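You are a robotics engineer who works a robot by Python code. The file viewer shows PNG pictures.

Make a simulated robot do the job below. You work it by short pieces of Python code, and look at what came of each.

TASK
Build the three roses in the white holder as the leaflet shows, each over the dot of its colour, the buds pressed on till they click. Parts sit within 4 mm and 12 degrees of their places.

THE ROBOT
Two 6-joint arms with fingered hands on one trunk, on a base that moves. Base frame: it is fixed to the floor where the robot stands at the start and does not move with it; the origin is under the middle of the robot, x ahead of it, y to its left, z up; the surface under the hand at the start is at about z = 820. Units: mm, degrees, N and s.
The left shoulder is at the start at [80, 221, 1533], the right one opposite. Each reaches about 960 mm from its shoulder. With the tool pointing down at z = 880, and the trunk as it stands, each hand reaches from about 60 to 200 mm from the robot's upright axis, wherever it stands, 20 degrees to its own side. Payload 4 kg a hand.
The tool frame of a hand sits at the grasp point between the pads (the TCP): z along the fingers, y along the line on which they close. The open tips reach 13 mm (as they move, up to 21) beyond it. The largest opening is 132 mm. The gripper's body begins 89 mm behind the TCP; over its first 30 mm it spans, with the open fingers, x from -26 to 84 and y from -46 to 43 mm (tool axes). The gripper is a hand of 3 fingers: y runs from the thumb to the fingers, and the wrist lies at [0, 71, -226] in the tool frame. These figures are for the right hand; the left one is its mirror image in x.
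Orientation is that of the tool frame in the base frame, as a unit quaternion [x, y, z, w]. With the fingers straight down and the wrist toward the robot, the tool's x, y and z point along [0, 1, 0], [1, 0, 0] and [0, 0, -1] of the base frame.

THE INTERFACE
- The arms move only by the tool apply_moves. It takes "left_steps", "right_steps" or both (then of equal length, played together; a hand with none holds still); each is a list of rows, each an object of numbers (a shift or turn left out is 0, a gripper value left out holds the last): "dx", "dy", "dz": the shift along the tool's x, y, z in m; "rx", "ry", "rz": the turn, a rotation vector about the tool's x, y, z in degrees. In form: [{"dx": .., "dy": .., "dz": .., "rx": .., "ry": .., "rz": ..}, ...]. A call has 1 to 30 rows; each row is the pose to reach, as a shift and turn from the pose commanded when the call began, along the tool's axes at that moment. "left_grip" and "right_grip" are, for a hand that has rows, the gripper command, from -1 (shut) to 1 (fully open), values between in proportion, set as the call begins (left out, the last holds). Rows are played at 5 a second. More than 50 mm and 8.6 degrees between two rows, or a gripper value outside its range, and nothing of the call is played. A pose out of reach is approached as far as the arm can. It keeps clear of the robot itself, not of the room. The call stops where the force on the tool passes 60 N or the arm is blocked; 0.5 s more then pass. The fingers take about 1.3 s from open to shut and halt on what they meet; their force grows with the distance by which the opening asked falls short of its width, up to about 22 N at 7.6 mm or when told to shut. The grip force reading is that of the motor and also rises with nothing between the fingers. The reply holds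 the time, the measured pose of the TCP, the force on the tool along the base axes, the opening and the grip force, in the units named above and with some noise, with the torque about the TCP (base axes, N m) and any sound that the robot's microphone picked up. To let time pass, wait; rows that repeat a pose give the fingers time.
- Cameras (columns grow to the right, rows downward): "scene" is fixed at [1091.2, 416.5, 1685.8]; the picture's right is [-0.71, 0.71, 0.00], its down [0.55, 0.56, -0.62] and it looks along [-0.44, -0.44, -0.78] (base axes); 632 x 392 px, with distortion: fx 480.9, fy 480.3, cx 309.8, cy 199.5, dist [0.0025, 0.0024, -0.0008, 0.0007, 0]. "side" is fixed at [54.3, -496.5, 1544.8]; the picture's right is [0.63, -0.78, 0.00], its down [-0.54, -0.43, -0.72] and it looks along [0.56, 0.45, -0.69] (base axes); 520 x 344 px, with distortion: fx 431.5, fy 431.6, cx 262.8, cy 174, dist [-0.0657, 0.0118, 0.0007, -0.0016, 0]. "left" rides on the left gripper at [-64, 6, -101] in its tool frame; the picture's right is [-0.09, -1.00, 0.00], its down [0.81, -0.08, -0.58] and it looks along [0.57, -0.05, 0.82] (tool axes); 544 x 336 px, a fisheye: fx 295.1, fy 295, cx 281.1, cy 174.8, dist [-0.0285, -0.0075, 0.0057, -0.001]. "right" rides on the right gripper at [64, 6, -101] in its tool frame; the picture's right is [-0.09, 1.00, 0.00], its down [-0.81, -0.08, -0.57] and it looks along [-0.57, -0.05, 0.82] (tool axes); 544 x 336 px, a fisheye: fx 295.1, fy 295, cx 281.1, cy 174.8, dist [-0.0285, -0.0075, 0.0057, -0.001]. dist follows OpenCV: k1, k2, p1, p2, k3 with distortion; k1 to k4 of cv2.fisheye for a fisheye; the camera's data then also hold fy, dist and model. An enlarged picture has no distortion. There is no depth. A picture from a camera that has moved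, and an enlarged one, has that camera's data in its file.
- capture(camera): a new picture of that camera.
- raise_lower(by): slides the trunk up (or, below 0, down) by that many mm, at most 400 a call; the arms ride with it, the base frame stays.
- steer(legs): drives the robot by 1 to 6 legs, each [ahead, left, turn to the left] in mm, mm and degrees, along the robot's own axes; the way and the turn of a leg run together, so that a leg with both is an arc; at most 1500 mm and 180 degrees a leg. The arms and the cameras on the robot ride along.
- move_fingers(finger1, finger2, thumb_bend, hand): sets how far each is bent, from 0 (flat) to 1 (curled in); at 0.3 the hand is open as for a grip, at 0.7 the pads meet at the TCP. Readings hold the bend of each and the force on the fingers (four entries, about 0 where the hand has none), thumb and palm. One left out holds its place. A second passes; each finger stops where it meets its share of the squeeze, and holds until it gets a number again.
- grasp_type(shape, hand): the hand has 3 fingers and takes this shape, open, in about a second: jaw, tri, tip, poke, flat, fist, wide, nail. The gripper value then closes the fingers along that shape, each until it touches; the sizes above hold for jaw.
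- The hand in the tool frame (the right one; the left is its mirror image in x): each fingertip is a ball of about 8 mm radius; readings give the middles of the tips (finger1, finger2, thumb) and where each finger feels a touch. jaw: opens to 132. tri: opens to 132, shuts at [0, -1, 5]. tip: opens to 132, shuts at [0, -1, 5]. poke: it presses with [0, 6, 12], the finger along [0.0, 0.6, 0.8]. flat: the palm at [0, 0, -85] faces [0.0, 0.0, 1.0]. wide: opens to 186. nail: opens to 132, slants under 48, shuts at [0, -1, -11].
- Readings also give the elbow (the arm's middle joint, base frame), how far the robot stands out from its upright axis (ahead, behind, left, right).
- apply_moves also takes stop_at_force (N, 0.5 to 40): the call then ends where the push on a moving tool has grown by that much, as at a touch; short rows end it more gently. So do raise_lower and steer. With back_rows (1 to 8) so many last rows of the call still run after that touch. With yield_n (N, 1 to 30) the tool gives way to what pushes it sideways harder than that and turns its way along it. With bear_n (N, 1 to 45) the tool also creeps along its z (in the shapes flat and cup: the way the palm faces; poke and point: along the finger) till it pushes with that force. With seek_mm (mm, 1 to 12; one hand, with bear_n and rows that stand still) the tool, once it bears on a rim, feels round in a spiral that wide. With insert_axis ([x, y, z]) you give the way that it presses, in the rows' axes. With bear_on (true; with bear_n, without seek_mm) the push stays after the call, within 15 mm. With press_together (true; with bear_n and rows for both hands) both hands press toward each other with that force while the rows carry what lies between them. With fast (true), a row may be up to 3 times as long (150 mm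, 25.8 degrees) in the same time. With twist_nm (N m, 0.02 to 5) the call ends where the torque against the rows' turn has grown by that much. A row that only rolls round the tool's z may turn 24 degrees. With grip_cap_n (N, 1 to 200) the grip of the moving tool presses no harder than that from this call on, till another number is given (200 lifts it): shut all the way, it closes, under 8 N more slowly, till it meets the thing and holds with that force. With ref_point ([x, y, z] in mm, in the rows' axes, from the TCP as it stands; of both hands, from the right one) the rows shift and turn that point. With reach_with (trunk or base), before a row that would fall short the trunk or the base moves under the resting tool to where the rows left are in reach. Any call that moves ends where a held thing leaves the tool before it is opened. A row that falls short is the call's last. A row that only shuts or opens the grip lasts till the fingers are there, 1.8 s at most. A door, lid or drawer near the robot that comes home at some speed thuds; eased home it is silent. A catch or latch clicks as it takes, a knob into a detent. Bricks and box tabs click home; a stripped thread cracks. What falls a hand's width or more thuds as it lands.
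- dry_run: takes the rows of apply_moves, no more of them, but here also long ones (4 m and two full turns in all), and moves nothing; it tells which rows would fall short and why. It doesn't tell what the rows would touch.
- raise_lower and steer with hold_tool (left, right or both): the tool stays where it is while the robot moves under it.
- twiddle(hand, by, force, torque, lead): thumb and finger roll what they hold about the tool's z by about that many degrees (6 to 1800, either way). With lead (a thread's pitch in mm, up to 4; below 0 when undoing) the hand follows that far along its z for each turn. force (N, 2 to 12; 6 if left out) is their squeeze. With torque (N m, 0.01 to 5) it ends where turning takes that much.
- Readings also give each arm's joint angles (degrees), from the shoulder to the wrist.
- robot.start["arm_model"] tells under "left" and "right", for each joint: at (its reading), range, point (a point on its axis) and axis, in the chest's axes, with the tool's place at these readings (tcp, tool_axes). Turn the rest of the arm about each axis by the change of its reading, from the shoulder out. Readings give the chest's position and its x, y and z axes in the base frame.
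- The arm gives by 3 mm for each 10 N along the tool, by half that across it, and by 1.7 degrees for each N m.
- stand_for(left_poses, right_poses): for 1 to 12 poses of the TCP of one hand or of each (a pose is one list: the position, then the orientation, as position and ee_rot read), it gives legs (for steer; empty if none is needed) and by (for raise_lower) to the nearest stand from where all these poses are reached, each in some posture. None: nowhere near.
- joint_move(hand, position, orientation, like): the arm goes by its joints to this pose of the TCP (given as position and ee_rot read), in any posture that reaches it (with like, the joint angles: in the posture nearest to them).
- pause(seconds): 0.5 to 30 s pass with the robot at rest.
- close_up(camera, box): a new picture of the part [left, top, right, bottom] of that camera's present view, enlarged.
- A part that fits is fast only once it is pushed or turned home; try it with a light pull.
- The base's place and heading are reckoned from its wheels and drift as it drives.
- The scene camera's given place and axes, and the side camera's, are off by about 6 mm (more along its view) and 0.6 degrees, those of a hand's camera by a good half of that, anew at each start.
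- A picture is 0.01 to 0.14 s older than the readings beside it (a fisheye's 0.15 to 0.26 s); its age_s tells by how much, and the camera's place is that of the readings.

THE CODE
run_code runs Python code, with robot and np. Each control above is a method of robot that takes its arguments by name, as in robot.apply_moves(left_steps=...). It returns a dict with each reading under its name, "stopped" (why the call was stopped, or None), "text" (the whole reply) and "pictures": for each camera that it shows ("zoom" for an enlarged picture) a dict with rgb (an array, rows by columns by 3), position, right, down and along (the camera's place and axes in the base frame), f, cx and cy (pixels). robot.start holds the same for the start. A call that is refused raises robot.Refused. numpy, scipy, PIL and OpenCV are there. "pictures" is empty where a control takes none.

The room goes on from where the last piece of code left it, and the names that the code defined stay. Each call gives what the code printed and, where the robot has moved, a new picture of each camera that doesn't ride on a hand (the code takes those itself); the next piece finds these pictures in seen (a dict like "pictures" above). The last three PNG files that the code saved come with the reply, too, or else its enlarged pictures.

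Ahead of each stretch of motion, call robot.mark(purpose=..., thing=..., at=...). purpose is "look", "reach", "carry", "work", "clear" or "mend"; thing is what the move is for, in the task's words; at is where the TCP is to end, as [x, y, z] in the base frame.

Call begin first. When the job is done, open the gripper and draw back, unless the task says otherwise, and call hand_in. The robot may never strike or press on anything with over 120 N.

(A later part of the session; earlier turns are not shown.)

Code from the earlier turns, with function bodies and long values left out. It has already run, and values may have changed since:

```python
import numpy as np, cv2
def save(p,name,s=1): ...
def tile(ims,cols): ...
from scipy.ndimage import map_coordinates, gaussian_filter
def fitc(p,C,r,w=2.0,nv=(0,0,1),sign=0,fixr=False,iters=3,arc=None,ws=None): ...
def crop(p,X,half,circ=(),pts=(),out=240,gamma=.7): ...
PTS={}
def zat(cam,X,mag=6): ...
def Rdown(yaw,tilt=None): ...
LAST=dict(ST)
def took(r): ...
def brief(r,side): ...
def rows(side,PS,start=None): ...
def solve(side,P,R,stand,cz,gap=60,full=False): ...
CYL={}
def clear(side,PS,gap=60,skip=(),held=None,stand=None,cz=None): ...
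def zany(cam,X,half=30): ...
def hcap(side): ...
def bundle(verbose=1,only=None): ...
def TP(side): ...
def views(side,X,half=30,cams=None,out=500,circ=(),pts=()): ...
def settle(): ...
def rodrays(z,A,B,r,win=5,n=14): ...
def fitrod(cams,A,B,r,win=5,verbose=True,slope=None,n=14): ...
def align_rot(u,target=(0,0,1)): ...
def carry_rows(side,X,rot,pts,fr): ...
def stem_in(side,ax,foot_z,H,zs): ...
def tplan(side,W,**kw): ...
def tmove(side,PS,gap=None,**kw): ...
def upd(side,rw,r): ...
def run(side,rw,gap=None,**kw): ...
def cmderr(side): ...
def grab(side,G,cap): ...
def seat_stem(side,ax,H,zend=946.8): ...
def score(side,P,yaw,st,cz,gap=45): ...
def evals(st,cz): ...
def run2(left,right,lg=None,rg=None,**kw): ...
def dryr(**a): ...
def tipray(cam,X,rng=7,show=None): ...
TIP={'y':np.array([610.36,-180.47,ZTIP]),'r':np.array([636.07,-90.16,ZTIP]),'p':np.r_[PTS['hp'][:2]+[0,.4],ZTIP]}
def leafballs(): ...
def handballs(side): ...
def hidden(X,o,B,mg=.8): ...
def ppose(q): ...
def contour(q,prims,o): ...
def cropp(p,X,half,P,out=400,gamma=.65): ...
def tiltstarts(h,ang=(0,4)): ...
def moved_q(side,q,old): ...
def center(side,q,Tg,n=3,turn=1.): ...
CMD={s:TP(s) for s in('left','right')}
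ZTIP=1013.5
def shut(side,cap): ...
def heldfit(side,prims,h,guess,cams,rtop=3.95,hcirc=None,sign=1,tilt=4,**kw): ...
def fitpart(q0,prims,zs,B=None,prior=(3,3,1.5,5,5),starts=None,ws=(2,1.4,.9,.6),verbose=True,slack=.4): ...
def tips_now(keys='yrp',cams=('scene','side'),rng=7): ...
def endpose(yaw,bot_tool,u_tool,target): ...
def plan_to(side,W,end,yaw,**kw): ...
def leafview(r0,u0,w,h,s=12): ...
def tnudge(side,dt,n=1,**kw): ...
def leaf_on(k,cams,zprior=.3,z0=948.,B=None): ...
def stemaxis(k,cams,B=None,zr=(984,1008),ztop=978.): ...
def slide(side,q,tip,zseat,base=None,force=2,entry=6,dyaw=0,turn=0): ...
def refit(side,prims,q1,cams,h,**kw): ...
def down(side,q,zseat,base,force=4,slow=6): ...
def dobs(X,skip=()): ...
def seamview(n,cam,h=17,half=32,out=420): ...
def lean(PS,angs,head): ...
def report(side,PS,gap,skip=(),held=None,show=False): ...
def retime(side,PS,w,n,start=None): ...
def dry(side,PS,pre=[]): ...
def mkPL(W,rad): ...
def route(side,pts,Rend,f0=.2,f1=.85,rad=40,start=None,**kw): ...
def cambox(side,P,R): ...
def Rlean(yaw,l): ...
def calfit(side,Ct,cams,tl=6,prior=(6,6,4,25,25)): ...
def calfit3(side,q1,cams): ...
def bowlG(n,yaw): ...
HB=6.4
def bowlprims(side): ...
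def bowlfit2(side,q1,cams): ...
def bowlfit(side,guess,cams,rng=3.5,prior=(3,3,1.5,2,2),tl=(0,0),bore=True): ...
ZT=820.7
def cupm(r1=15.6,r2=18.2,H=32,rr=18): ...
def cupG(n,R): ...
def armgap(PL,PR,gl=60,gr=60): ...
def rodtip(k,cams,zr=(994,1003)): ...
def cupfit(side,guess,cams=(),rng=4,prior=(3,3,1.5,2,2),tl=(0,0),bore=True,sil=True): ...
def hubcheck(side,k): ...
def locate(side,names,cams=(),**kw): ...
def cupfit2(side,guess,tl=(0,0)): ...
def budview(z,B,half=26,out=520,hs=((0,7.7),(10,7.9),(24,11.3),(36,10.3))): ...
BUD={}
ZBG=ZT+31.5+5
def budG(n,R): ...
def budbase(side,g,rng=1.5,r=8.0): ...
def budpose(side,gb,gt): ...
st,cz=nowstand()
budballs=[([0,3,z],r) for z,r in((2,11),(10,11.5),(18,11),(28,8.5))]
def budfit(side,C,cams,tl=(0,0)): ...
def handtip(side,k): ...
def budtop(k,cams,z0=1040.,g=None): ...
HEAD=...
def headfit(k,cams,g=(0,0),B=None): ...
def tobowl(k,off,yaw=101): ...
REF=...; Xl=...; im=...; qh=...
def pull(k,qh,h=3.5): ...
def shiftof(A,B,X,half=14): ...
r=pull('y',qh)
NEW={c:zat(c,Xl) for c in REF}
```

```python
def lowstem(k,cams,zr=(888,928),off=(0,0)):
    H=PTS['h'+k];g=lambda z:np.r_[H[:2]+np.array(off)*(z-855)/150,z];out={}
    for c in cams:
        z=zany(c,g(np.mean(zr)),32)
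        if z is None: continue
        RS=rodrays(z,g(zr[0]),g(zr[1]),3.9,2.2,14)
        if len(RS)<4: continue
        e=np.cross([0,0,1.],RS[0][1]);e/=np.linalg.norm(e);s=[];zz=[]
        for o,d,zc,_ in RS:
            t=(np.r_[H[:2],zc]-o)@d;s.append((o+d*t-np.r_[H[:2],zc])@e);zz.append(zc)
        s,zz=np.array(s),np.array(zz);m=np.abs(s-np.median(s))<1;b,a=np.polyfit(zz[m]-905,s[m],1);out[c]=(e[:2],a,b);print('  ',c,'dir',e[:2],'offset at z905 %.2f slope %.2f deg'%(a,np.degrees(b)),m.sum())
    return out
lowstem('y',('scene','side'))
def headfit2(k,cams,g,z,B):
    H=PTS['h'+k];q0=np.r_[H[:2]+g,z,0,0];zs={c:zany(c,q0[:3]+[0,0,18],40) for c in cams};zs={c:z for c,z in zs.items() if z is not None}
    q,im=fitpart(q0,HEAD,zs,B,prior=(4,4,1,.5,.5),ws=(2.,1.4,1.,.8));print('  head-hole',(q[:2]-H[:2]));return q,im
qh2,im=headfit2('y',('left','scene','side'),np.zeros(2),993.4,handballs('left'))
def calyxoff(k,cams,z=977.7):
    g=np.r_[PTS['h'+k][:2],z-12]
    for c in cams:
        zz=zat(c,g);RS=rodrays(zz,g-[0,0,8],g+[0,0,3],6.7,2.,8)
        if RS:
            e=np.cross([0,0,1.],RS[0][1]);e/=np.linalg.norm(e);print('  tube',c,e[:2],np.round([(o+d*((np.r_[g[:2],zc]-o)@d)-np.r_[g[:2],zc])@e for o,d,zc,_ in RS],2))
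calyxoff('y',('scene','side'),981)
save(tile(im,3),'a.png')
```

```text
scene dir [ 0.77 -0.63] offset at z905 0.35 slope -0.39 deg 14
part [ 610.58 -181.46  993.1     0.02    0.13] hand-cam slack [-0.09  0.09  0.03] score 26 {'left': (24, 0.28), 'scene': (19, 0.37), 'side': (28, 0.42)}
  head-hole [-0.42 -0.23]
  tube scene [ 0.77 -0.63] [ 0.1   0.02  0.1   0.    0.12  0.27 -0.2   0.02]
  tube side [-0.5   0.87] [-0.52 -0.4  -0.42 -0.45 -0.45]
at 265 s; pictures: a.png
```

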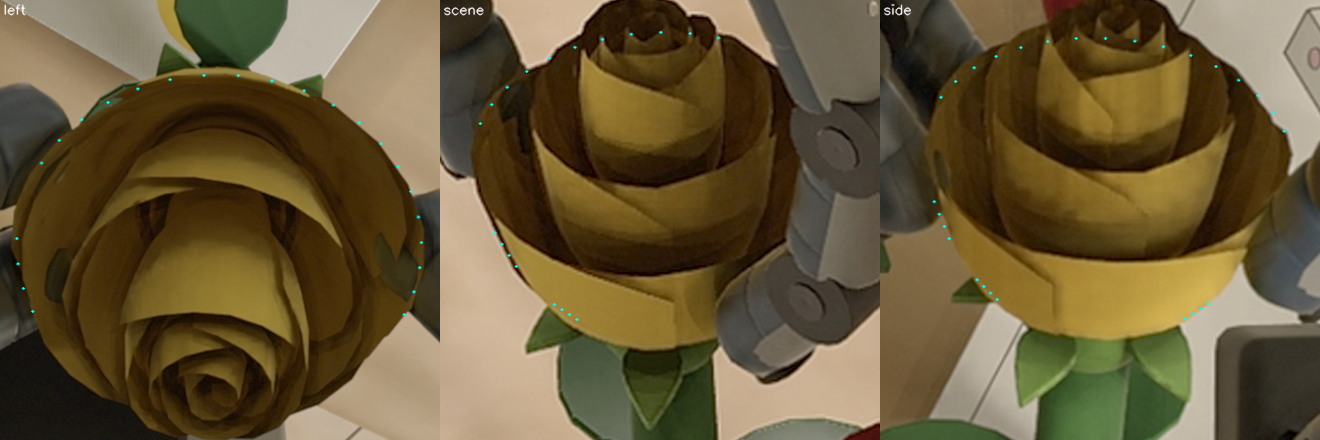

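```python
def setdown(k,qh,dz=4.4,corr=(0,0)):
    O,u=ppose(qh);e=np.r_[corr,-dz];fr=np.array([.4,.75,1.])
    return run('left',carry_rows('left',O,np.zeros(3),[O+e*f for f in fr],fr),stop_at_force=2.5)
r=setdown('y',qh2,4.3,(.1,.3));settle();brief(LAST|{'stopped':None},'left')
locate('left',['hy','hr'],cams=('scene',),which=(0,));cmderr('left')
qh3,im=headfit2('y',('left','scene','side'),np.zeros(2),988.8,handballs('left'));calyxoff('y',('scene','side'));lowstem('y',('scene',))
for c in REF: print(c,'leaves vs before the pull',shiftof(REF[c],zat(c,Xl),Xl+[2.5,0,5],11))
CYL['ryb']=(*PTS['hy'][:2],12,1041)
for n in('budR','budP'):
  for yaw in(80,90,100,110,120,135):
    g=BUD[n];PS=[(np.r_[g[:2],z],Rdown(yaw)) for z in(1000,960,920,880,857)];o=solve('left',PS[-1][0],PS[-1][1],st,cz+3,68)
    print(n,yaw,None if o is None else (o[0].round(),round(o[1])),clear('left',PS,68,skip=(n,))[:3])
```

```text
left t 265.4 stop: None | p [ 611.3 -182.  1012. ] yaw 101.5 tilt 1.38 F [-0.5, -0.2, 0.4] gap 44.4 grip 5.9 ff [2.8, 2.6, 0.1, 0.0, 5.5, 0.0] q [-58.2, -21.0, 0.0, 120.3, 20.8, -64.7, 144.9] cz 1582.8
   > left_touch: [[-10.9, 24.9, 4.2], [9.0, 26.3, 3.7], [-1.4, -23.9, 1.5]]
   > left joints allow a turn about the tool's z of: [80.0, -20.0]
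left t 265.9 stop: None | p [ 611.4 -182.  1011.8] yaw 101.5 tilt 1.38 F [-0.4, -0.2, 0.2] gap 44.4 grip 6.3 ff [2.8, 2.6, 0.1, 0.0, 5.5, 0.0] q [-58.2, -21.0, 0.0, 120.3, 20.8, -64.6, 144.9] cz 1582.8
   > left_mean force: [-0.13, 0.28, -0.41]
   > left_touch: [[-11.0, 25.1, 4.7], [8.4, 25.5, 3.5], [-0.2, -23.9, 1.3]]
   > right_mean force: [-0.08, -0.22, 0.42]
   hy [-0.62 -0.73] r 19.02 e 0.04 
   hr [-0.41 -0.61] r 18.85 e 0.01 
scene 0 off [ 0.32 -0.11 -0.36] e 0.07
true [ 612.52 -181.62 1012.1 ] yaw 101.40 tilt 1.40 x [ 0.06 -0.06  0.01  0.35  0.43  0.13]
true-cmd [1.59 0.69 0.07] [0.24 0.13 0.4 ]
part [ 611.44 -180.68  989.12   -0.03    0.42] hand-cam slack [-0.07  0.15  0.  ] score 27 {'left': (25, 0.26), 'scene': (19, 0.41), 'side': (28, 0.37)}
  head-hole [0.44 0.55]
  tube scene [ 0.77 -0.63] [ 0.3   0.2   0.1   0.2   0.3  -0.22  0.12]
  tube side [-0.5   0.87] [-0.1  -0.32 -0.17 -0.22 -0.25]
   scene dir [ 0.77 -0.63] offset at z905 0.35 slope -0.40 deg 14
scene leaves vs before the pull (1.98, 0.88, 0.98)
side leaves vs before the pull (-1.76, -0.66, 0.97)
budR 80 (array([-16.,  12.,   0.,  60.,  41., -80.,  75.]), 35) [('leaflet', (6, 0)), ('rpc', (76, 4)), ('rp_', (80, 4))]
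budR 90 (array([-16.,  10.,   0.,  63.,  42., -74.,  83.]), 41) [('leaflet', (7, 0)), ('rpc', (68, 4)), ('rp_', (73, 4))]
budR 100 (array([-17.,   8.,   0.,  66.,  42., -68.,  91.]), 47) [('leaflet', (13, 2)), ('rpc', (60, 4)), ('rp_', (66, 4))]
budR 110 (array([-17.,   6.,   0.,  68.,  41., -62., 100.]), 53) [('leaflet', (17, 2)), ('rpc', (54, 4)), ('rp_', (61, 4))]
budR 120 (array([-18.,   4.,   0.,  71.,  39., -55., 110.]), 60) [('leaflet', (23, 2)), ('rpc', (48, 4)), ('rp_', (54, 4))]
budR 135 (array([-20.,   2.,   0.,  73.,  32., -46., 128.]), 44) [('leaflet', (33, 1)), ('rpc', (41, 4)), ('rp_', (44, 4))]
budP 80 (array([ 10., -12.,   0.,  88.,  34., -98.,  57.]), 17) [('rp_', (-6, 1)), ('holder', (-4, 4)), ('leaves', (3, 2))]
budP 90 (array([ 11., -14.,   0.,  89.,  37., -92.,  64.]), 23) [('rp_', (-5, 4)), ('holder', (-2, 4)), ('rpc', (4, 1))]
budP 100 (array([ 12., -16.,   0.,  90.,  39., -87.,  71.]), 28) [('holder', (0, 4)), ('rp_', (0, 4)), ('leaves', (8, 2))]
budP 110 (array([ 12., -17.,   0.,  92.,  41., -81.,  78.]), 34) [('holder', (3, 4)), ('rp_', (6, 4)), ('leaves', (11, 2))]
budP 120 (array([ 12., -19.,   0.,  93.,  42., -74.,  85.]), 41) [('holder', (8, 4)), ('rp_', (12, 3)), ('leaves', (16, 2))]
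budP 135 (array([ 11., -22.,   0.,  95.,  42., -63.,  97.]), 44) [('rack', (15, 4)), ('holder', (18, 4)), ('rp_', (23, 3))]
at 266 s; pictures: scene, side, 1314_zoom.png, 1315_zoom.png, 1316_zoom.png
```

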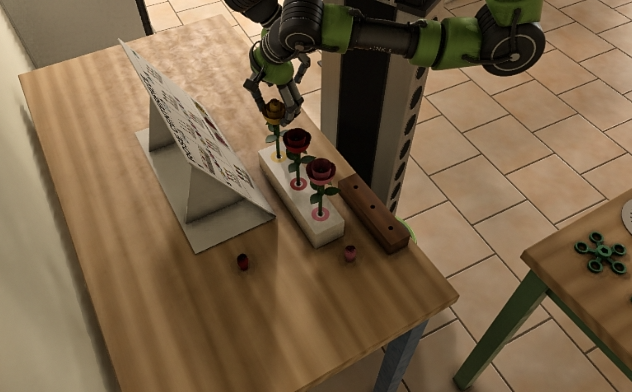

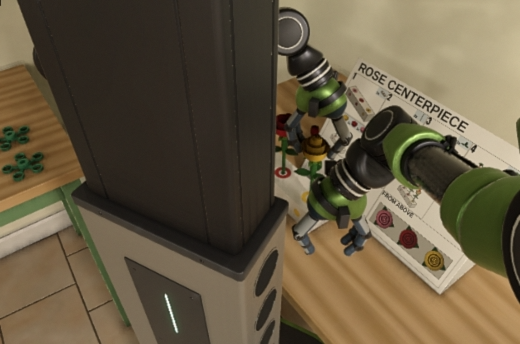

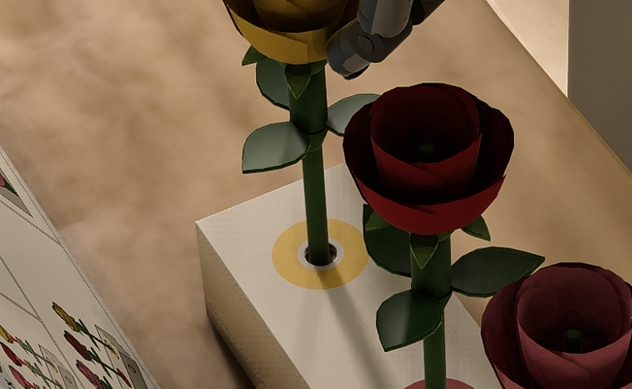

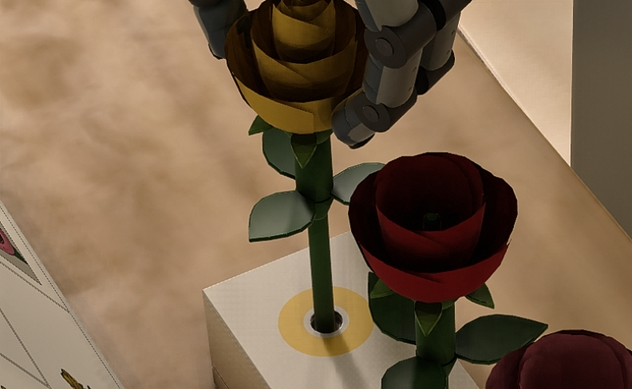

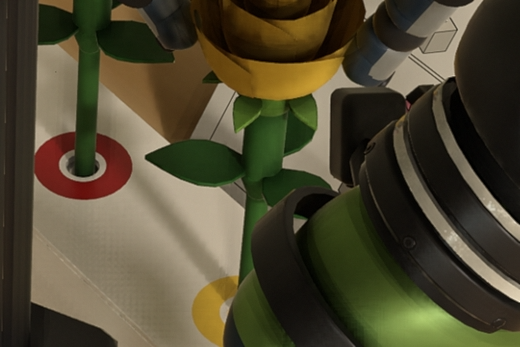

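```python
def budG(n,R): return np.r_[BUD[n][:2],ZBG]-R@[0,3.2,0]
RB=Rdown(120);GB=budG('budR',RB);p,R0=CMD['left']
PL=[(p,R0),(p+[0,0,.01],R0)]+route('left',[p+[0,0,62],(720,-55,1078),(GB[0]-14,GB[1]+22,985),GB+[0,0,62],GB+[.8,1.2,1.]],RB,.2,.7,rad=[20,60,50,25,0],v0=7)
report('left',PL,68,skip=('ry','ryc','ryb'));print(clear('left',PL[6:],68))
if dry('left',PL):
    robot.mark(purpose='reach',thing='red bud (after letting go of the yellow rose)',at=[float(v) for v in GB])
    r=run('left',rows('left',PL,start=CMD['left']),68);settle()
    hcap('left');P,R=TP('left');C,z=budbase('left',BUD['budR']+[0,0,.3],2.5);print(C-BUD['budR'],P)
    qh,im=headfit2('y',('scene','side'),np.zeros(2),988.6,None);calyxoff('y',('scene','side'))
    qb,im2=budtop('y',('scene','side'),1037.5,np.r_[qh[:2],0]);print('bud base z',qb[2],'xy-hole',qb[:2]-PTS['hy'][:2])
    save(tile([crop(z,C+[0,0,20],30,circ=[(C,8)],out=440)]+im+im2,3),'a.png')
```

```text
left rows 20 joint margin 17@6 leaflet 23@15 max dq 9 end q [-18.   5.   0.  70.  39. -55. 110.]
   clear [('rr_', (11, 0)), ('rrc', (19, 2)), ('budR', (20, 18)), ('leaflet', (23, 15))] steps 40 3.9
[('budR', (20, 12)), ('leaflet', (23, 9)), ('ryb', (29, 0)), ('rrc', (32, 1))]
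dry: every row is in reach
left t 271.2 stop: None | p [841.8 -43.  857.8] yaw 120.3 tilt 0.36 F [-0.7, 1.5, -0.9] gap 67.7 grip 0.0 ff [0.0, 0.0, 0.1, 0.1, 0.0, 0.1] q [-18.1, 4.2, 0.0, 69.9, 39.2, -54.5, 109.4] cz 1583.3
   > left joints allow a turn about the tool's z of: [310.0, -40.0]
  base in tool [ 1.06  2.48 36.35] free r 7.81 e 0.20
[-0.42  0.19  0.3 ] [842.82 -42.89 857.34]
part [ 611.87 -182.11  988.29    0.04    0.07] hand-cam slack [0. 0. 0.] score 17 {'scene': (32, 0.34), 'side': (32, 0.44)}
  head-hole [ 0.87 -0.88]
  tube scene [ 0.77 -0.63] [1.02 0.95 1.02 1.12 1.02 0.5  0.8  1.12]
  tube side [-0.49  0.87] [-1.45 -1.5  -1.52 -1.57  2.25  2.37]
part [ 607.32 -182.35 1003.52    8.78    0.08] hand-cam slack [0. 0. 0.] score 30 {'scene': (30, 0.2), 'side': (30, 0.15)}
bud base z 1003.5168703779192 xy-hole [-3.68 -1.12]
at 272 s; pictures: scene, side, a.png
```

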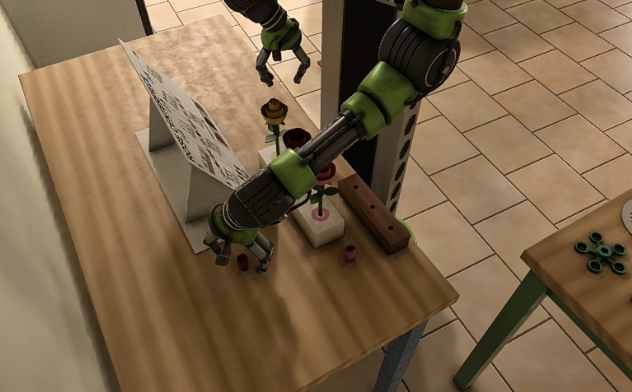

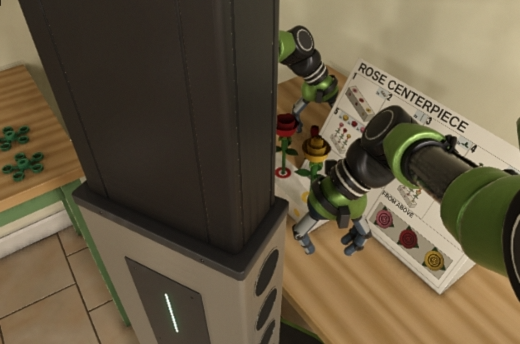

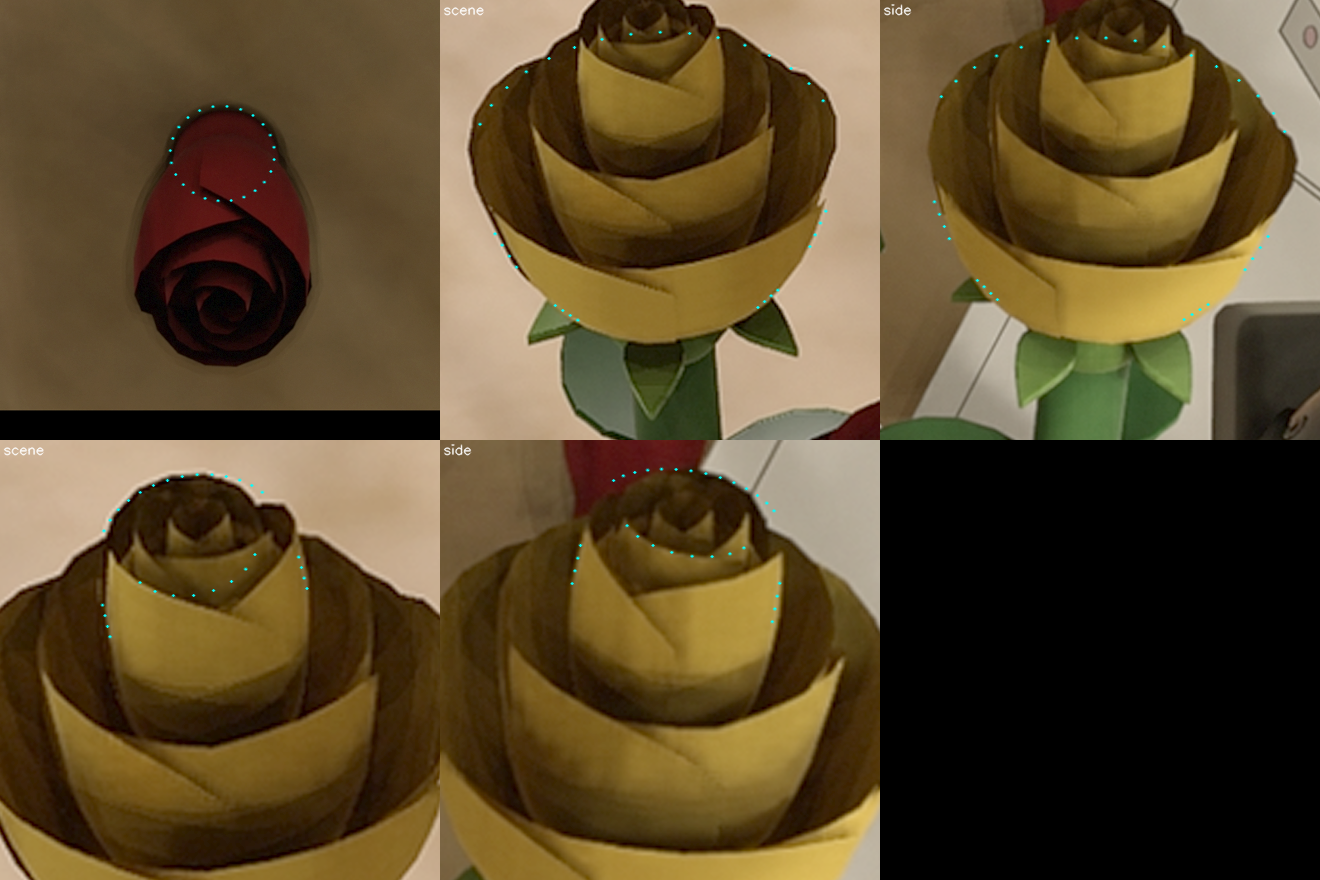

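```python
P,R=TP('left');T,rt,e=fitc(z,np.r_[C[:2],ZT+36.5],7.3,1.5);print('top in tool',R.T@(T-P),rt,e)
run('left',[dict(dx=.0011,dy=-.0006)],0,grip_cap_n=6);settle();brief(LAST|{'stopped':None},'left');print(LAST['left_fingertips'])
hcap('left');C,T,im=budpose('left',(.5,3,36.3),(.5,3.3,0))
save(tile([im]+views('left',C+[0,0,18],34,('scene','side'),out=600,circ=[(C,8)]),3),'b.png')
```

```text
top in tool [2.36 1.68 0.16] 7.283789991379807 0.11834018163778406
left t 272.5 stop: None | p [841.4 -43.2 856.5] yaw 120.3 tilt 0.36 F [0.0, 0.4, 0.1] gap 51.6 grip 0.1 ff [0.1, 0.1, 0.0, 0.0, 0.0, 0.0] q [-18.2, 4.1, 0.0, 70.0, 39.2, -54.5, 109.5] cz 1583.3
   > left joints allow a turn about the tool's z of: [310.0, -40.0]
left t 273.3 stop: None | p [841.4 -43.1 856.4] yaw 120.3 tilt 0.36 F [-0.6, 0.4, 0.1] gap 23.1 grip 0.1 ff [0.0, 0.1, 0.1, 0.0, 0.1, 0.0] q [-18.2, 4.1, 0.0, 70.0, 39.2, -54.5, 109.4] cz 1583.3
   > left_mean force: [-0.09, 0.31, 0.03]
   > right_mean force: [0.09, 0.05, -0.04]
[[-11.2, 20.0, 5.9], [12.3, 19.9, 5.8], [0.9, -21.8, 3.7]]
  base in tool [-0.12  2.17 36.3 ] free r 8.30 e 0.34
  top in tool [ 0.17  3.71 -0.  ] r 7.66
at 274 s; pictures: scene, side, b.png
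```

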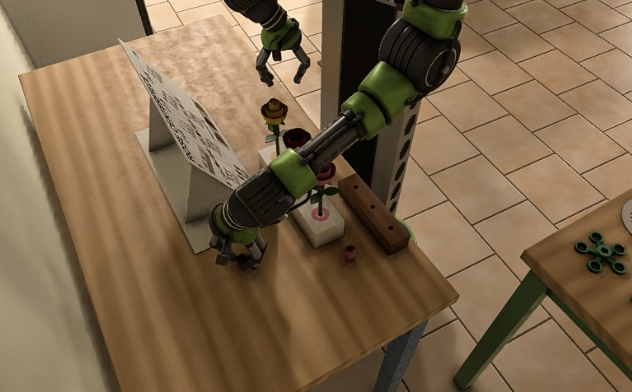

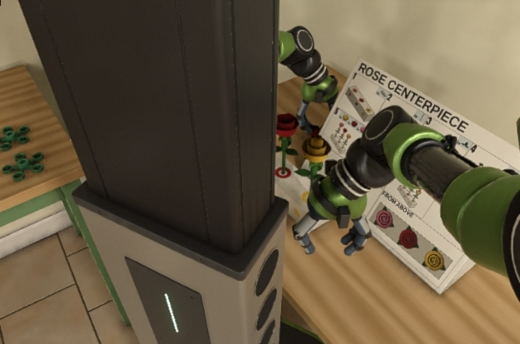

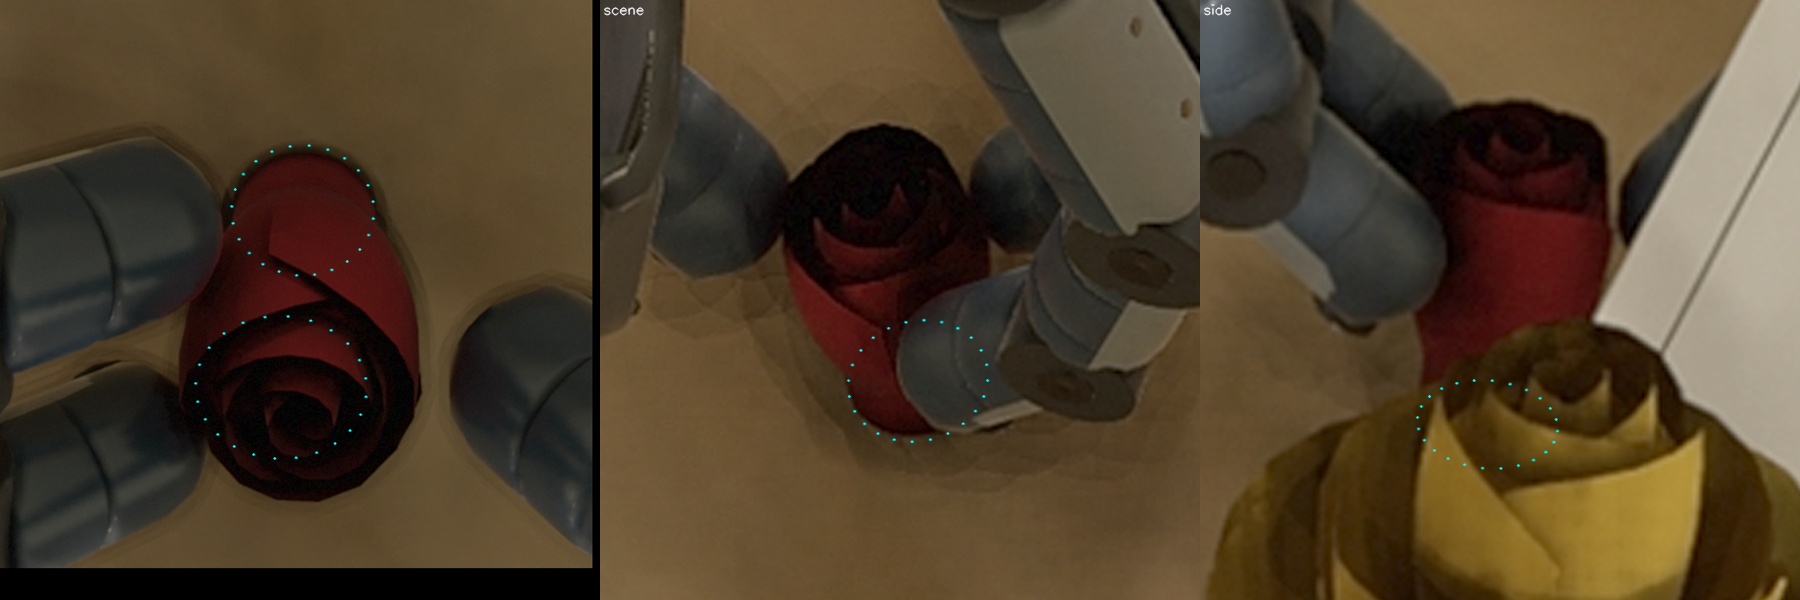

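```python
took(robot.pause(seconds=.8));brief(LAST|{'stopped':None},'left');print(LAST['left_fingertips'])
hcap('left');P,R=TP('left')
def budbase(side,g,rng=1.5,r=8.0,sign=0):
    z=zany(side,g+[0,0,14],30);v=z['position']-g;an=np.degrees(np.arctan2(v[1],v[0]));z2=dict(z)
    f=gaussian_filter(z['rgb'].astype(float),(1.2,1.2,0));ch=np.clip(160*(f[...,0]+4)/(f.sum(2)+12),0,255);z2['rgb']=np.dstack([ch**2/100]*3) if sign else z['rgb']
    C,r_,e=fitc(z2,g,r,rng,arc=(an-70,an+70),fixr=True,ws=[rng,.8,.5],sign=sign);C2,r2,_=fitc(z2,C,r,.5,arc=(an-75,an+75),ws=[.5,.4],sign=sign);P,R=TP(side);print('  base in tool',R.T@(C-P),'free r %.2f e %.2f'%(r2,e));return C,z
C,z=budbase('left',P+R@[.8,2.3,35.6],2,sign=-1);T,rt,e=fitc(z,P+R@[1,3,-.6],7.3,1.5);print('top in tool',R.T@(T-P),rt,e)
save(tile([crop(z,C+[0,0,20],28,circ=[(C,8),(T,rt)],out=600,gamma=.55)]+views('left',C+[0,0,18],34,('scene',),out=600,circ=[(C,8)]),3),'b.png')
```

```text
left t 274.4 stop: None | p [841.7 -43.5 856.9] yaw 120.3 tilt 0.36 F [-0.4, -0.1, 0.1] gap 11.7 grip 6.0 ff [2.8, 3.4, 0.0, 0.1, 6.4, 0.0] q [-18.2, 4.1, 0.0, 70.0, 39.2, -54.5, 109.6] cz 1583.3
   > left_mean force: [-0.12, 0.08, 0.42]
   > left_touch: [[-7.3, 8.7, 5.2], [6.2, 9.3, 6.1], [-0.3, -10.5, 5.1]]
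   > right_mean force: [-0.22, 0.08, -0.34]
[[-12.2, 11.9, 4.9], [11.8, 13.3, 4.8], [0.6, -16.1, 3.8]]
  base in tool [-0.05  2.07 35.6 ] free r 8.12 e 0.03
top in tool [ 1.78  3.37 -0.6 ] 7.055461347512759 0.15979768551795775
at 274 s; pictures: scene, side, b.png
```

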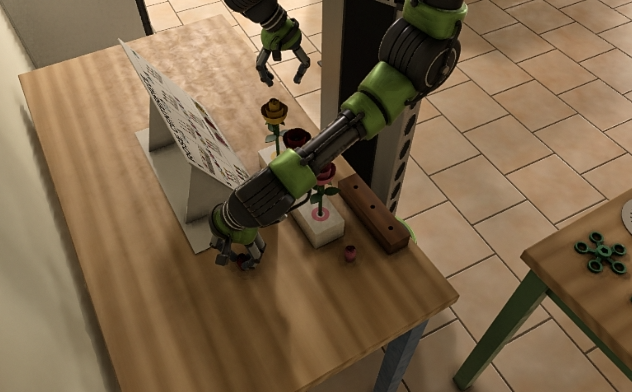

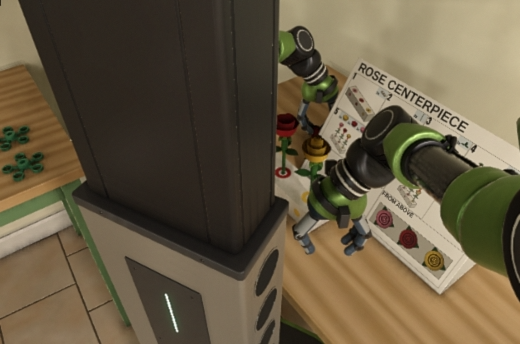

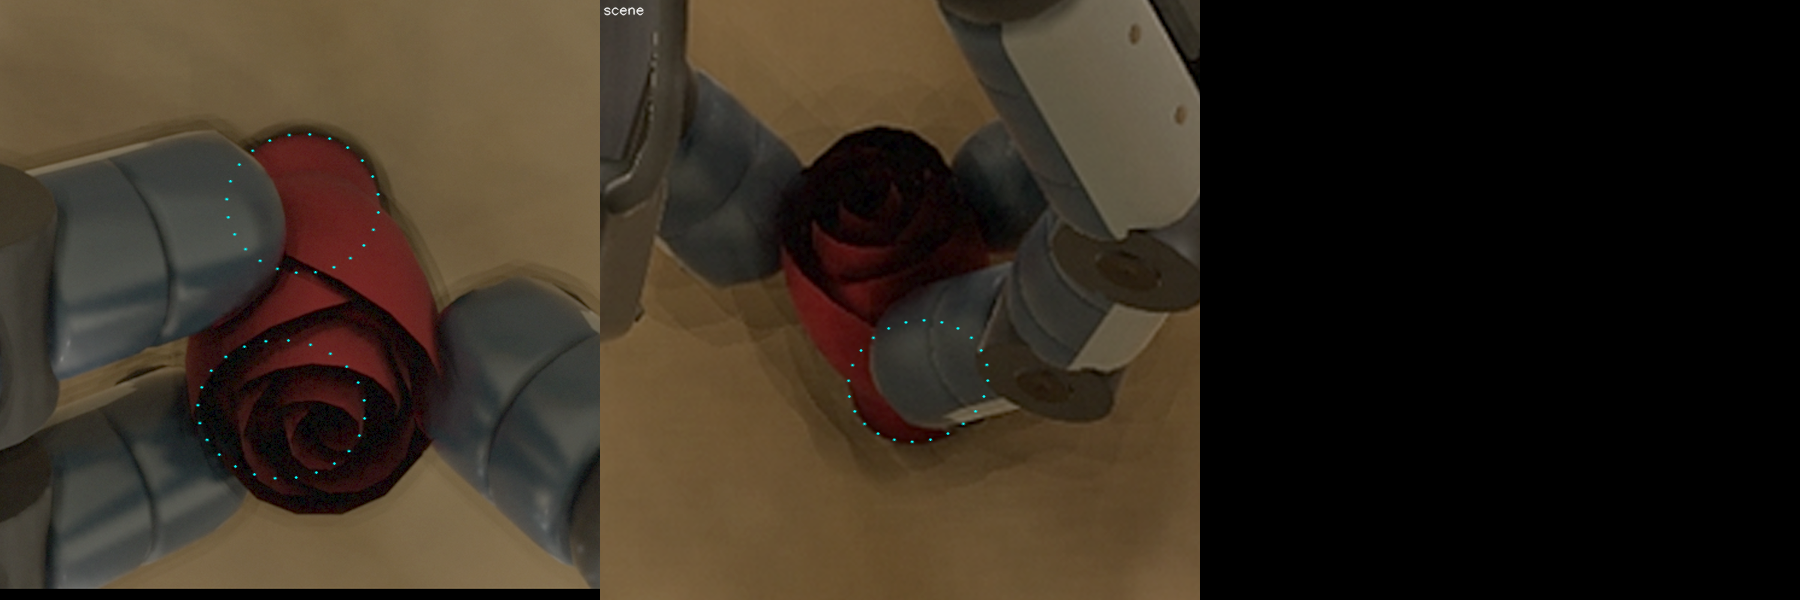

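```python
cmderr('left');CYL.pop('budR',None);TIP['r']=np.r_[PTS['hr'][:2]+[.3,-.7],ZTIP]
bt=np.array([0,2.1,35.9]);ut=np.array([0,-.05,-1.]);ut/=np.linalg.norm(ut)
endL=endpose(106,bt,ut,TIP['r']+[0,0,27]);EL=endL[0]+[-.3,1.5,.5];p=CMD['left'][0]
PL=route('left',[p+[-2,4,50],(p[0]-18,p[1]+22,980),(745,-40,1085),(EL[0]+30,EL[1]+10,EL[2]+14),EL+[0,0,11],EL],endL[1],.25,.85,rad=[20,40,50,20,8,0],v0=8)
report('left',PL,12,held=budballs)
if dry('left',PL):
    robot.mark(purpose='carry',thing='red bud to the red stem',at=[float(v) for v in EL])
    r=run('left',rows('left',PL,start=CMD['left']));settle()
    if not r['stopped']:
        ims=locate('left',['hy','hr','hp'],cams=('scene',),which=(0,))
        P,R=TP('left');C,z=budbase('left',P+R@[0,2.1,35.8],1.5)
        q,im=budfit('left',C,('scene','side'));print('base-tip',q[:3]-TIP['r']);T,i2=handtip('left','r')
        for c in('left','scene'): o=tipray(c,TIP['r'],2.5);print(c,o[1]-TIP['r'],o[2:])
        save(tile(im+[i2],4),'b.png');save(tile(views('left',TIP['r']+[0,0,18],40,('left','scene','side'),out=600,pts=[TIP['r']]),3),'a.png')
```

```text
true-cmd [-0.16  0.25 -1.37] [-0.13  0.29  0.16]
left rows 15 joint margin 12@12 leaflet 26@3 max dq 8 end q [-33. -26.   0. 134.  33. -80. 131.]
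   clear [('rrc', (10, 14)), ('rr_', (22, 14)), ('rr', (25, 14)), ('leaflet', (26, 3))] steps 39 3.1
dry: every row is in reach
left t 277.9 stop: None | p [ 634.3  -87.6 1076.7] yaw 106.1 tilt 2.75 F [-0.7, -0.7, -0.5] gap 11.8 grip 6.3 ff [3.3, 3.4, 0.0, 0.1, 6.1, 0.0] q [-33.1, -26.6, 0.0, 134.4, 32.9, -80.1, 130.6] cz 1583.9
   > left_touch: [[-6.8, 7.8, 4.1], [7.3, 9.3, 5.1], [0.0, -9.8, 4.6]]
   > left joints allow a turn about the tool's z of: [50.0, -30.0]
   hy [-1.61  0.25] r 18.89 e 0.03 
   hr [-1.3   0.26] r 18.84 e 0.08 
   hp [-1.18  0.17] r 18.75 e 0.07 
scene 0 off [-0.56 -0.27  0.37] e 0.05
true [ 636.06  -88.03 1077.23] yaw 106.19 tilt 2.71 x [-0.03 -0.12  0.08  0.89 -0.13 -0.11]
  base in tool [-0.09  2.25 35.79] free r 8.11 e 0.02
part [ 636.32  -87.64 1041.64    0.49    0.94] hand-cam slack [-0.21  0.17  0.08] score 69 {'left': (28, 0.04), 'scene': (29, 0.06), 'side': (29, 0.07)}
  base in tool [-0.5   1.98 35.54] axis in tool [-0.01 -0.03 -1.  ]
base-tip [-0.09  2.68 28.14]
  hand sees tip top [-0.91 -0.28] r 2.28 e 0.13 | cup hub [-0.06 -0.28] r 10.58 e 0.08
left [-0.59  0.02  0.  ] (np.float64(0.6726116598529205), 0.06298383221665219)
scene [-0.08 -0.3   0.  ] (np.float64(0.17384758070752268), 0.09585137864664622)
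at 278 s; pictures: scene, side, b.png, a.png
```

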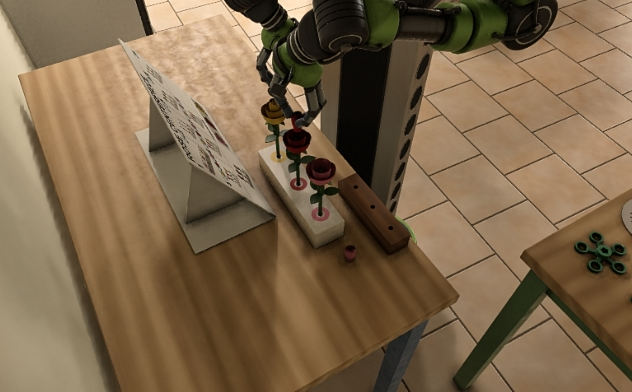

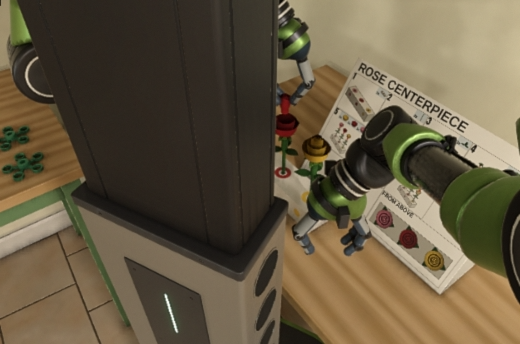

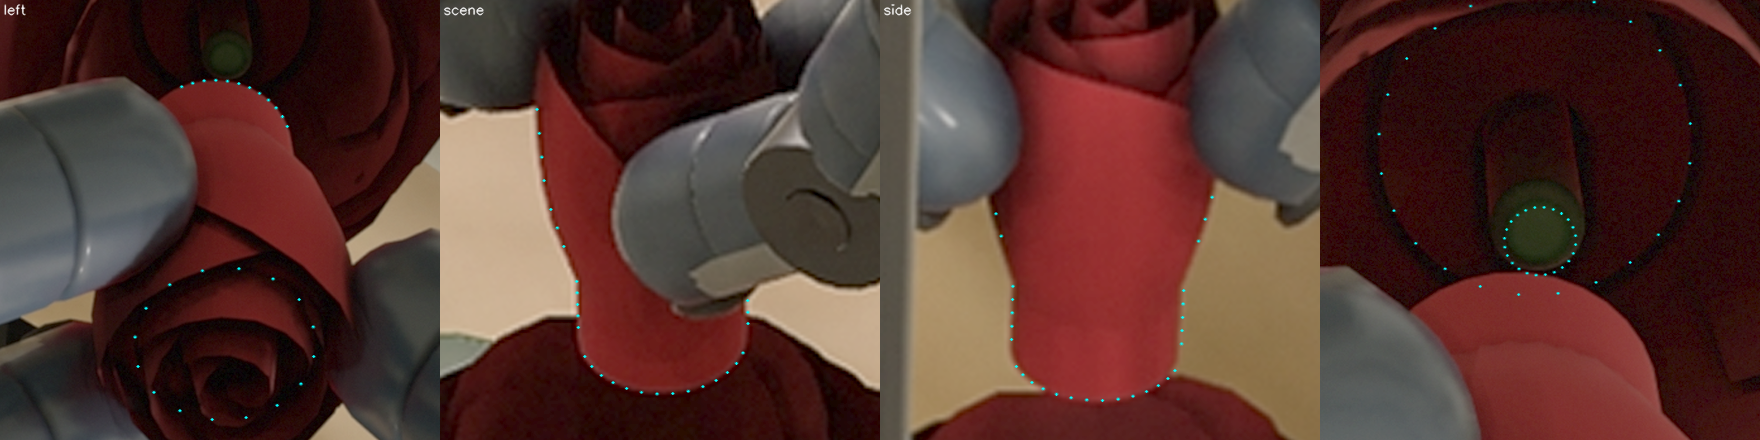

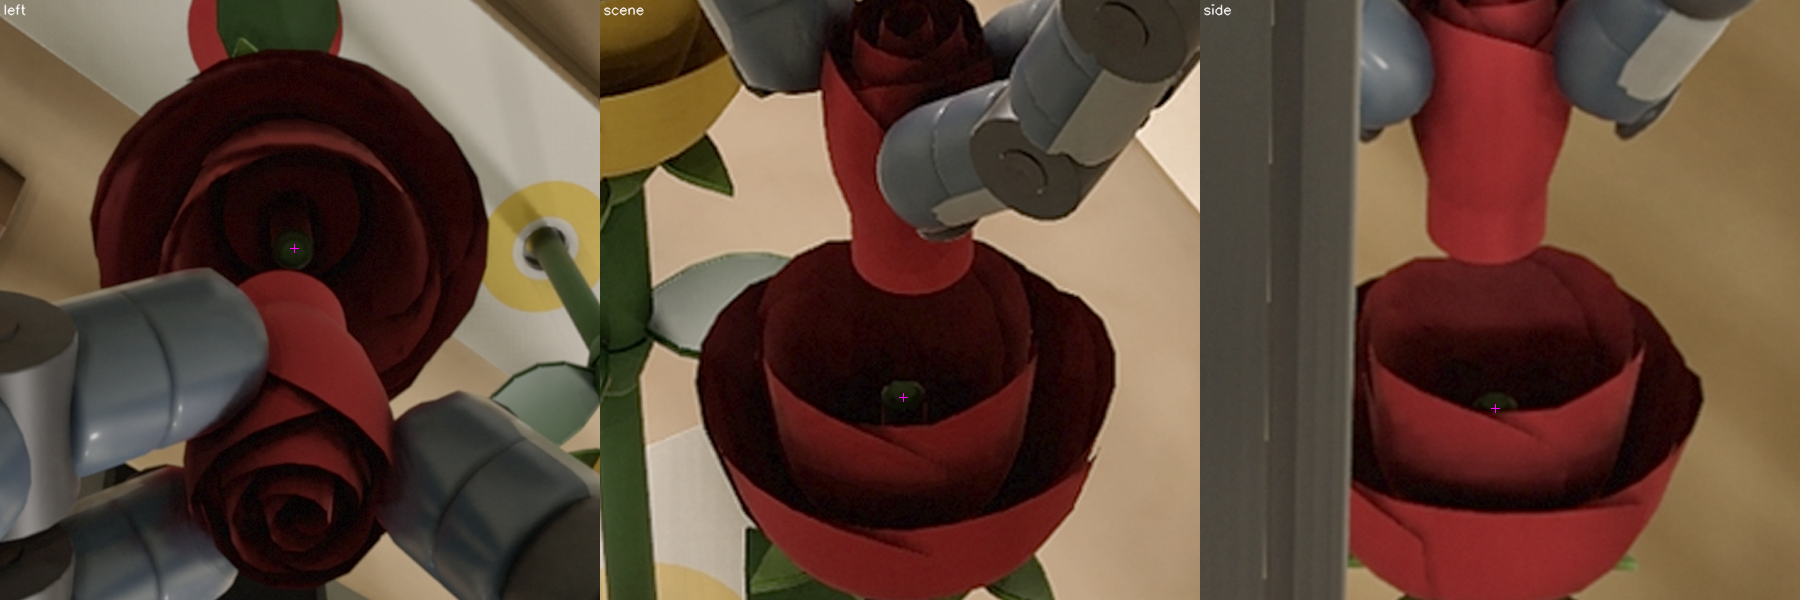

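```python
robot.mark(purpose='carry',thing='red bud onto the red stem',at=[636.,-90.8,1042.])
TIP['r']=TIP['r']+[-.2,-.05,0]
old=TP('left');rl=slide_rows('left',q,TIP['r'],1006.5,base=np.r_[PTS['hr'][:2]+[.1,-.5],1003],entry=6)
r=run('left',rl,stop_at_force=3.5);settle();brief(LAST|{'stopped':None},'left')
ims=locate('left',['hy','hr','hp'],cams=('scene',),which=(0,));q1=moved_q('left',q,old);print('base by hand motion',q1[:3]-np.r_[PTS['hr'][:2],0])
P,R=TP('left');C,z=budbase('left',P+R@[0,2.1,35.8],1.5)
save(tile([crop(z,C+[0,0,20],28,circ=[(C,8)],out=600,gamma=.5)]+views('left',TIP['r']+[0,0,15],36,('scene','side'),out=600,circ=[(q1[:3]+[0,0,36.5],10.3)]),3),'b.png')
```

```text
left t 281.4 stop: None | p [ 634.7  -90.9 1041.3] yaw 106.2 tilt 3.00 F [0.6, -0.7, 2.3] gap 11.8 grip 6.0 ff [4.4, 5.9, 0.0, 0.0, 6.5, 0.1] q [-33.6, -27.6, 0.0, 128.9, 33.7, -74.1, 127.3] cz 1583.9
   > left_touch: [[-9.8, 8.7, 7.2], [9.0, 8.7, 8.1], [0.3, -10.0, 4.7]]
   > left joints allow a turn about the tool's z of: [60.0, -30.0]
left t 281.9 stop: None | p [ 635.2  -90.7 1041.3] yaw 106.2 tilt 3.00 F [0.5, -0.5, 4.2] gap 11.8 grip 6.1 ff [4.2, 6.1, 0.0, 0.0, 6.3, 0.0] q [-33.5, -27.5, 0.0, 128.9, 33.7, -74.2, 127.3] cz 1583.9
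   > left_mean force: [-0.29, 0.61, 3.03]
   > left_touch: [[-8.7, 9.1, 8.5], [9.7, 9.1, 7.3], [0.7, -10.0, 5.3]]
   > right_mean force: [-0.11, -0.03, -0.19]
   hy [-0.89 -0.27] r 18.88 e 0.03 
   hr [-0.77 -0.49] r 18.86 e 0.02 
   hp [-0.81 -0.52] r 18.90 e 0.03 
scene 0 off [ 0.08 -0.94 -0.5 ] e 0.09
true [ 636.69  -90.96 1042.2 ] yaw 106.16 tilt 2.96 x [ 0.09 -0.07  0.01  0.65  0.12  0.39]
base by hand motion [   0.99   -1.07 1006.61]
  base in tool [ 0.11  2.17 35.8 ] free r 8.23 e 0.04
at 282 s; pictures: scene, side, b.png
```

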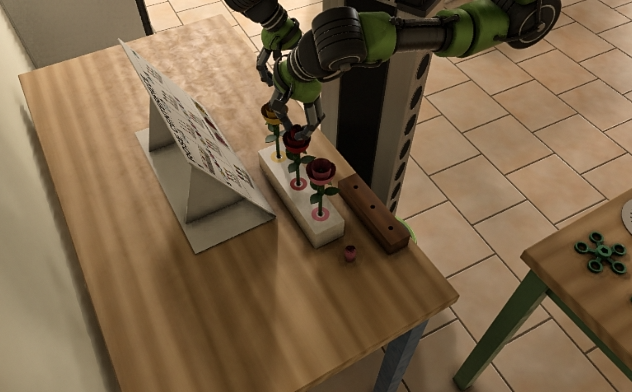

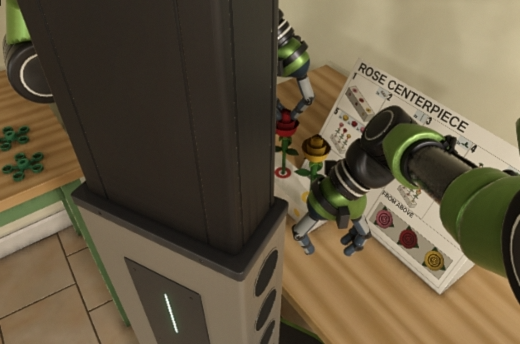

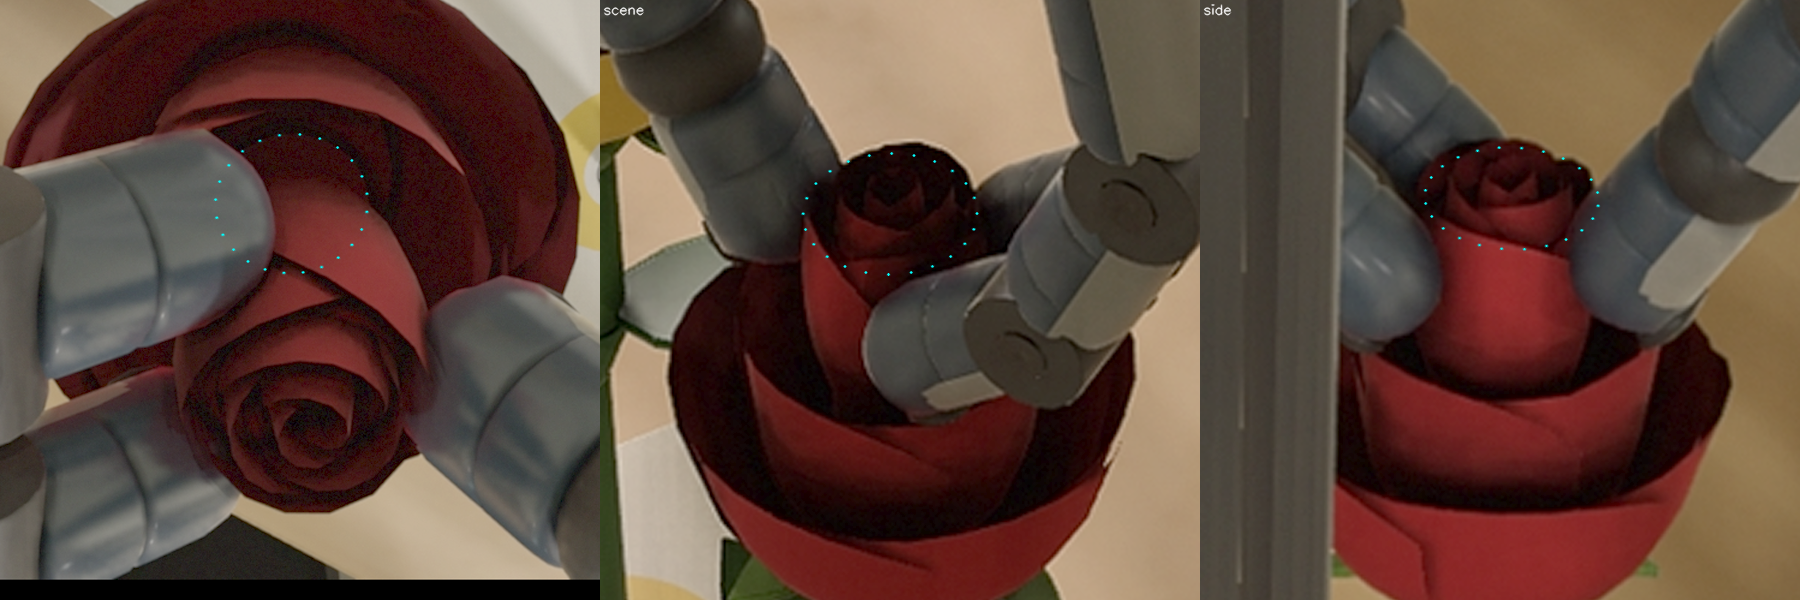

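```python
cmderr('left');p,R0=CMD['left'];R1=Rdown(105);P,R=TP('left')
tgt=np.r_[PTS['hr'][:2]+[.3,-.7],1057.8]-R1@[0,1.8,0];e=tgt-P;e[2]-=1.0;print(e)
robot.mark(purpose='work',thing='red bud (press it on till it clicks)',at=[float(tgt[0]),float(tgt[1]),1050.])
s0=(p+[0,0,1.5],R0);e2=tgt-p+[.3,1.,0]
PS=[s0]+route('left',[p+[e2[0]*.3,e2[1]*.3,10],p+e2],R1,0,1,rad=2,start=s0,n=3)
run('left',rows('left',PS,start=CMD['left']),22);settle()
ims=locate('left',['hy','hr','hp'],cams=('scene',),which=(0,));P,R=TP('left')
qh,im=headfit2('r',('left','scene'),np.zeros(2),988.5,handballs('left'));print('axis in tool',R.T@(np.r_[qh[:2],1041.5]-P))
Xb=np.r_[PTS['hr'][:2],1030.];PRE={c:zat(c,Xb) for c in('scene','side')}
save(tile(views('left',Xb,30,('left','scene','side'),out=600,circ=[(np.r_[qh[:2],1041],10.3)]),3),'b.png')
```

```text
true-cmd [0.44 0.68 0.37] [-0.1   0.    0.15]
[ 0.2  -1.09 14.6 ]
left t 283.3 stop: None | p [ 637.8  -91.1 1057. ] yaw 105.4 tilt 0.11 F [-0.5, -0.1, 0.2] gap 22.8 grip 0.0 ff [0.0, 0.0, 0.0, 0.1, 0.0, 0.1] q [-35.9, -25.6, 0.0, 130.9, 30.0, -78.5, 131.4] cz 1583.9
   > left joints allow a turn about the tool's z of: [50.0, -30.0]
   hy [-1.98 -0.16] r 18.91 e 0.02 
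   hr [-1.68 -0.08] r 18.89 e 0.04 
   hp [-1.54  0.14] r 18.94 e 0.04 
scene 0 off [-0.6   0.17  0.63] e 0.04
true [ 637.02  -90.92 1057.95] yaw 105.44 tilt 0.17 x [-0.03 -0.16  0.06  1.07  0.09 -0.44]
part [636.46 -90.22 988.98  -0.06   0.15] hand-cam slack [-0.13  0.01  0.11] score 20 {'left': (22, 0.24), 'scene': (26, 0.43)}
  head-hole [ 0.34 -0.6 ]
axis in tool [ 0.39  0.8  16.45]
at 284 s; pictures: scene, side, b.png
```

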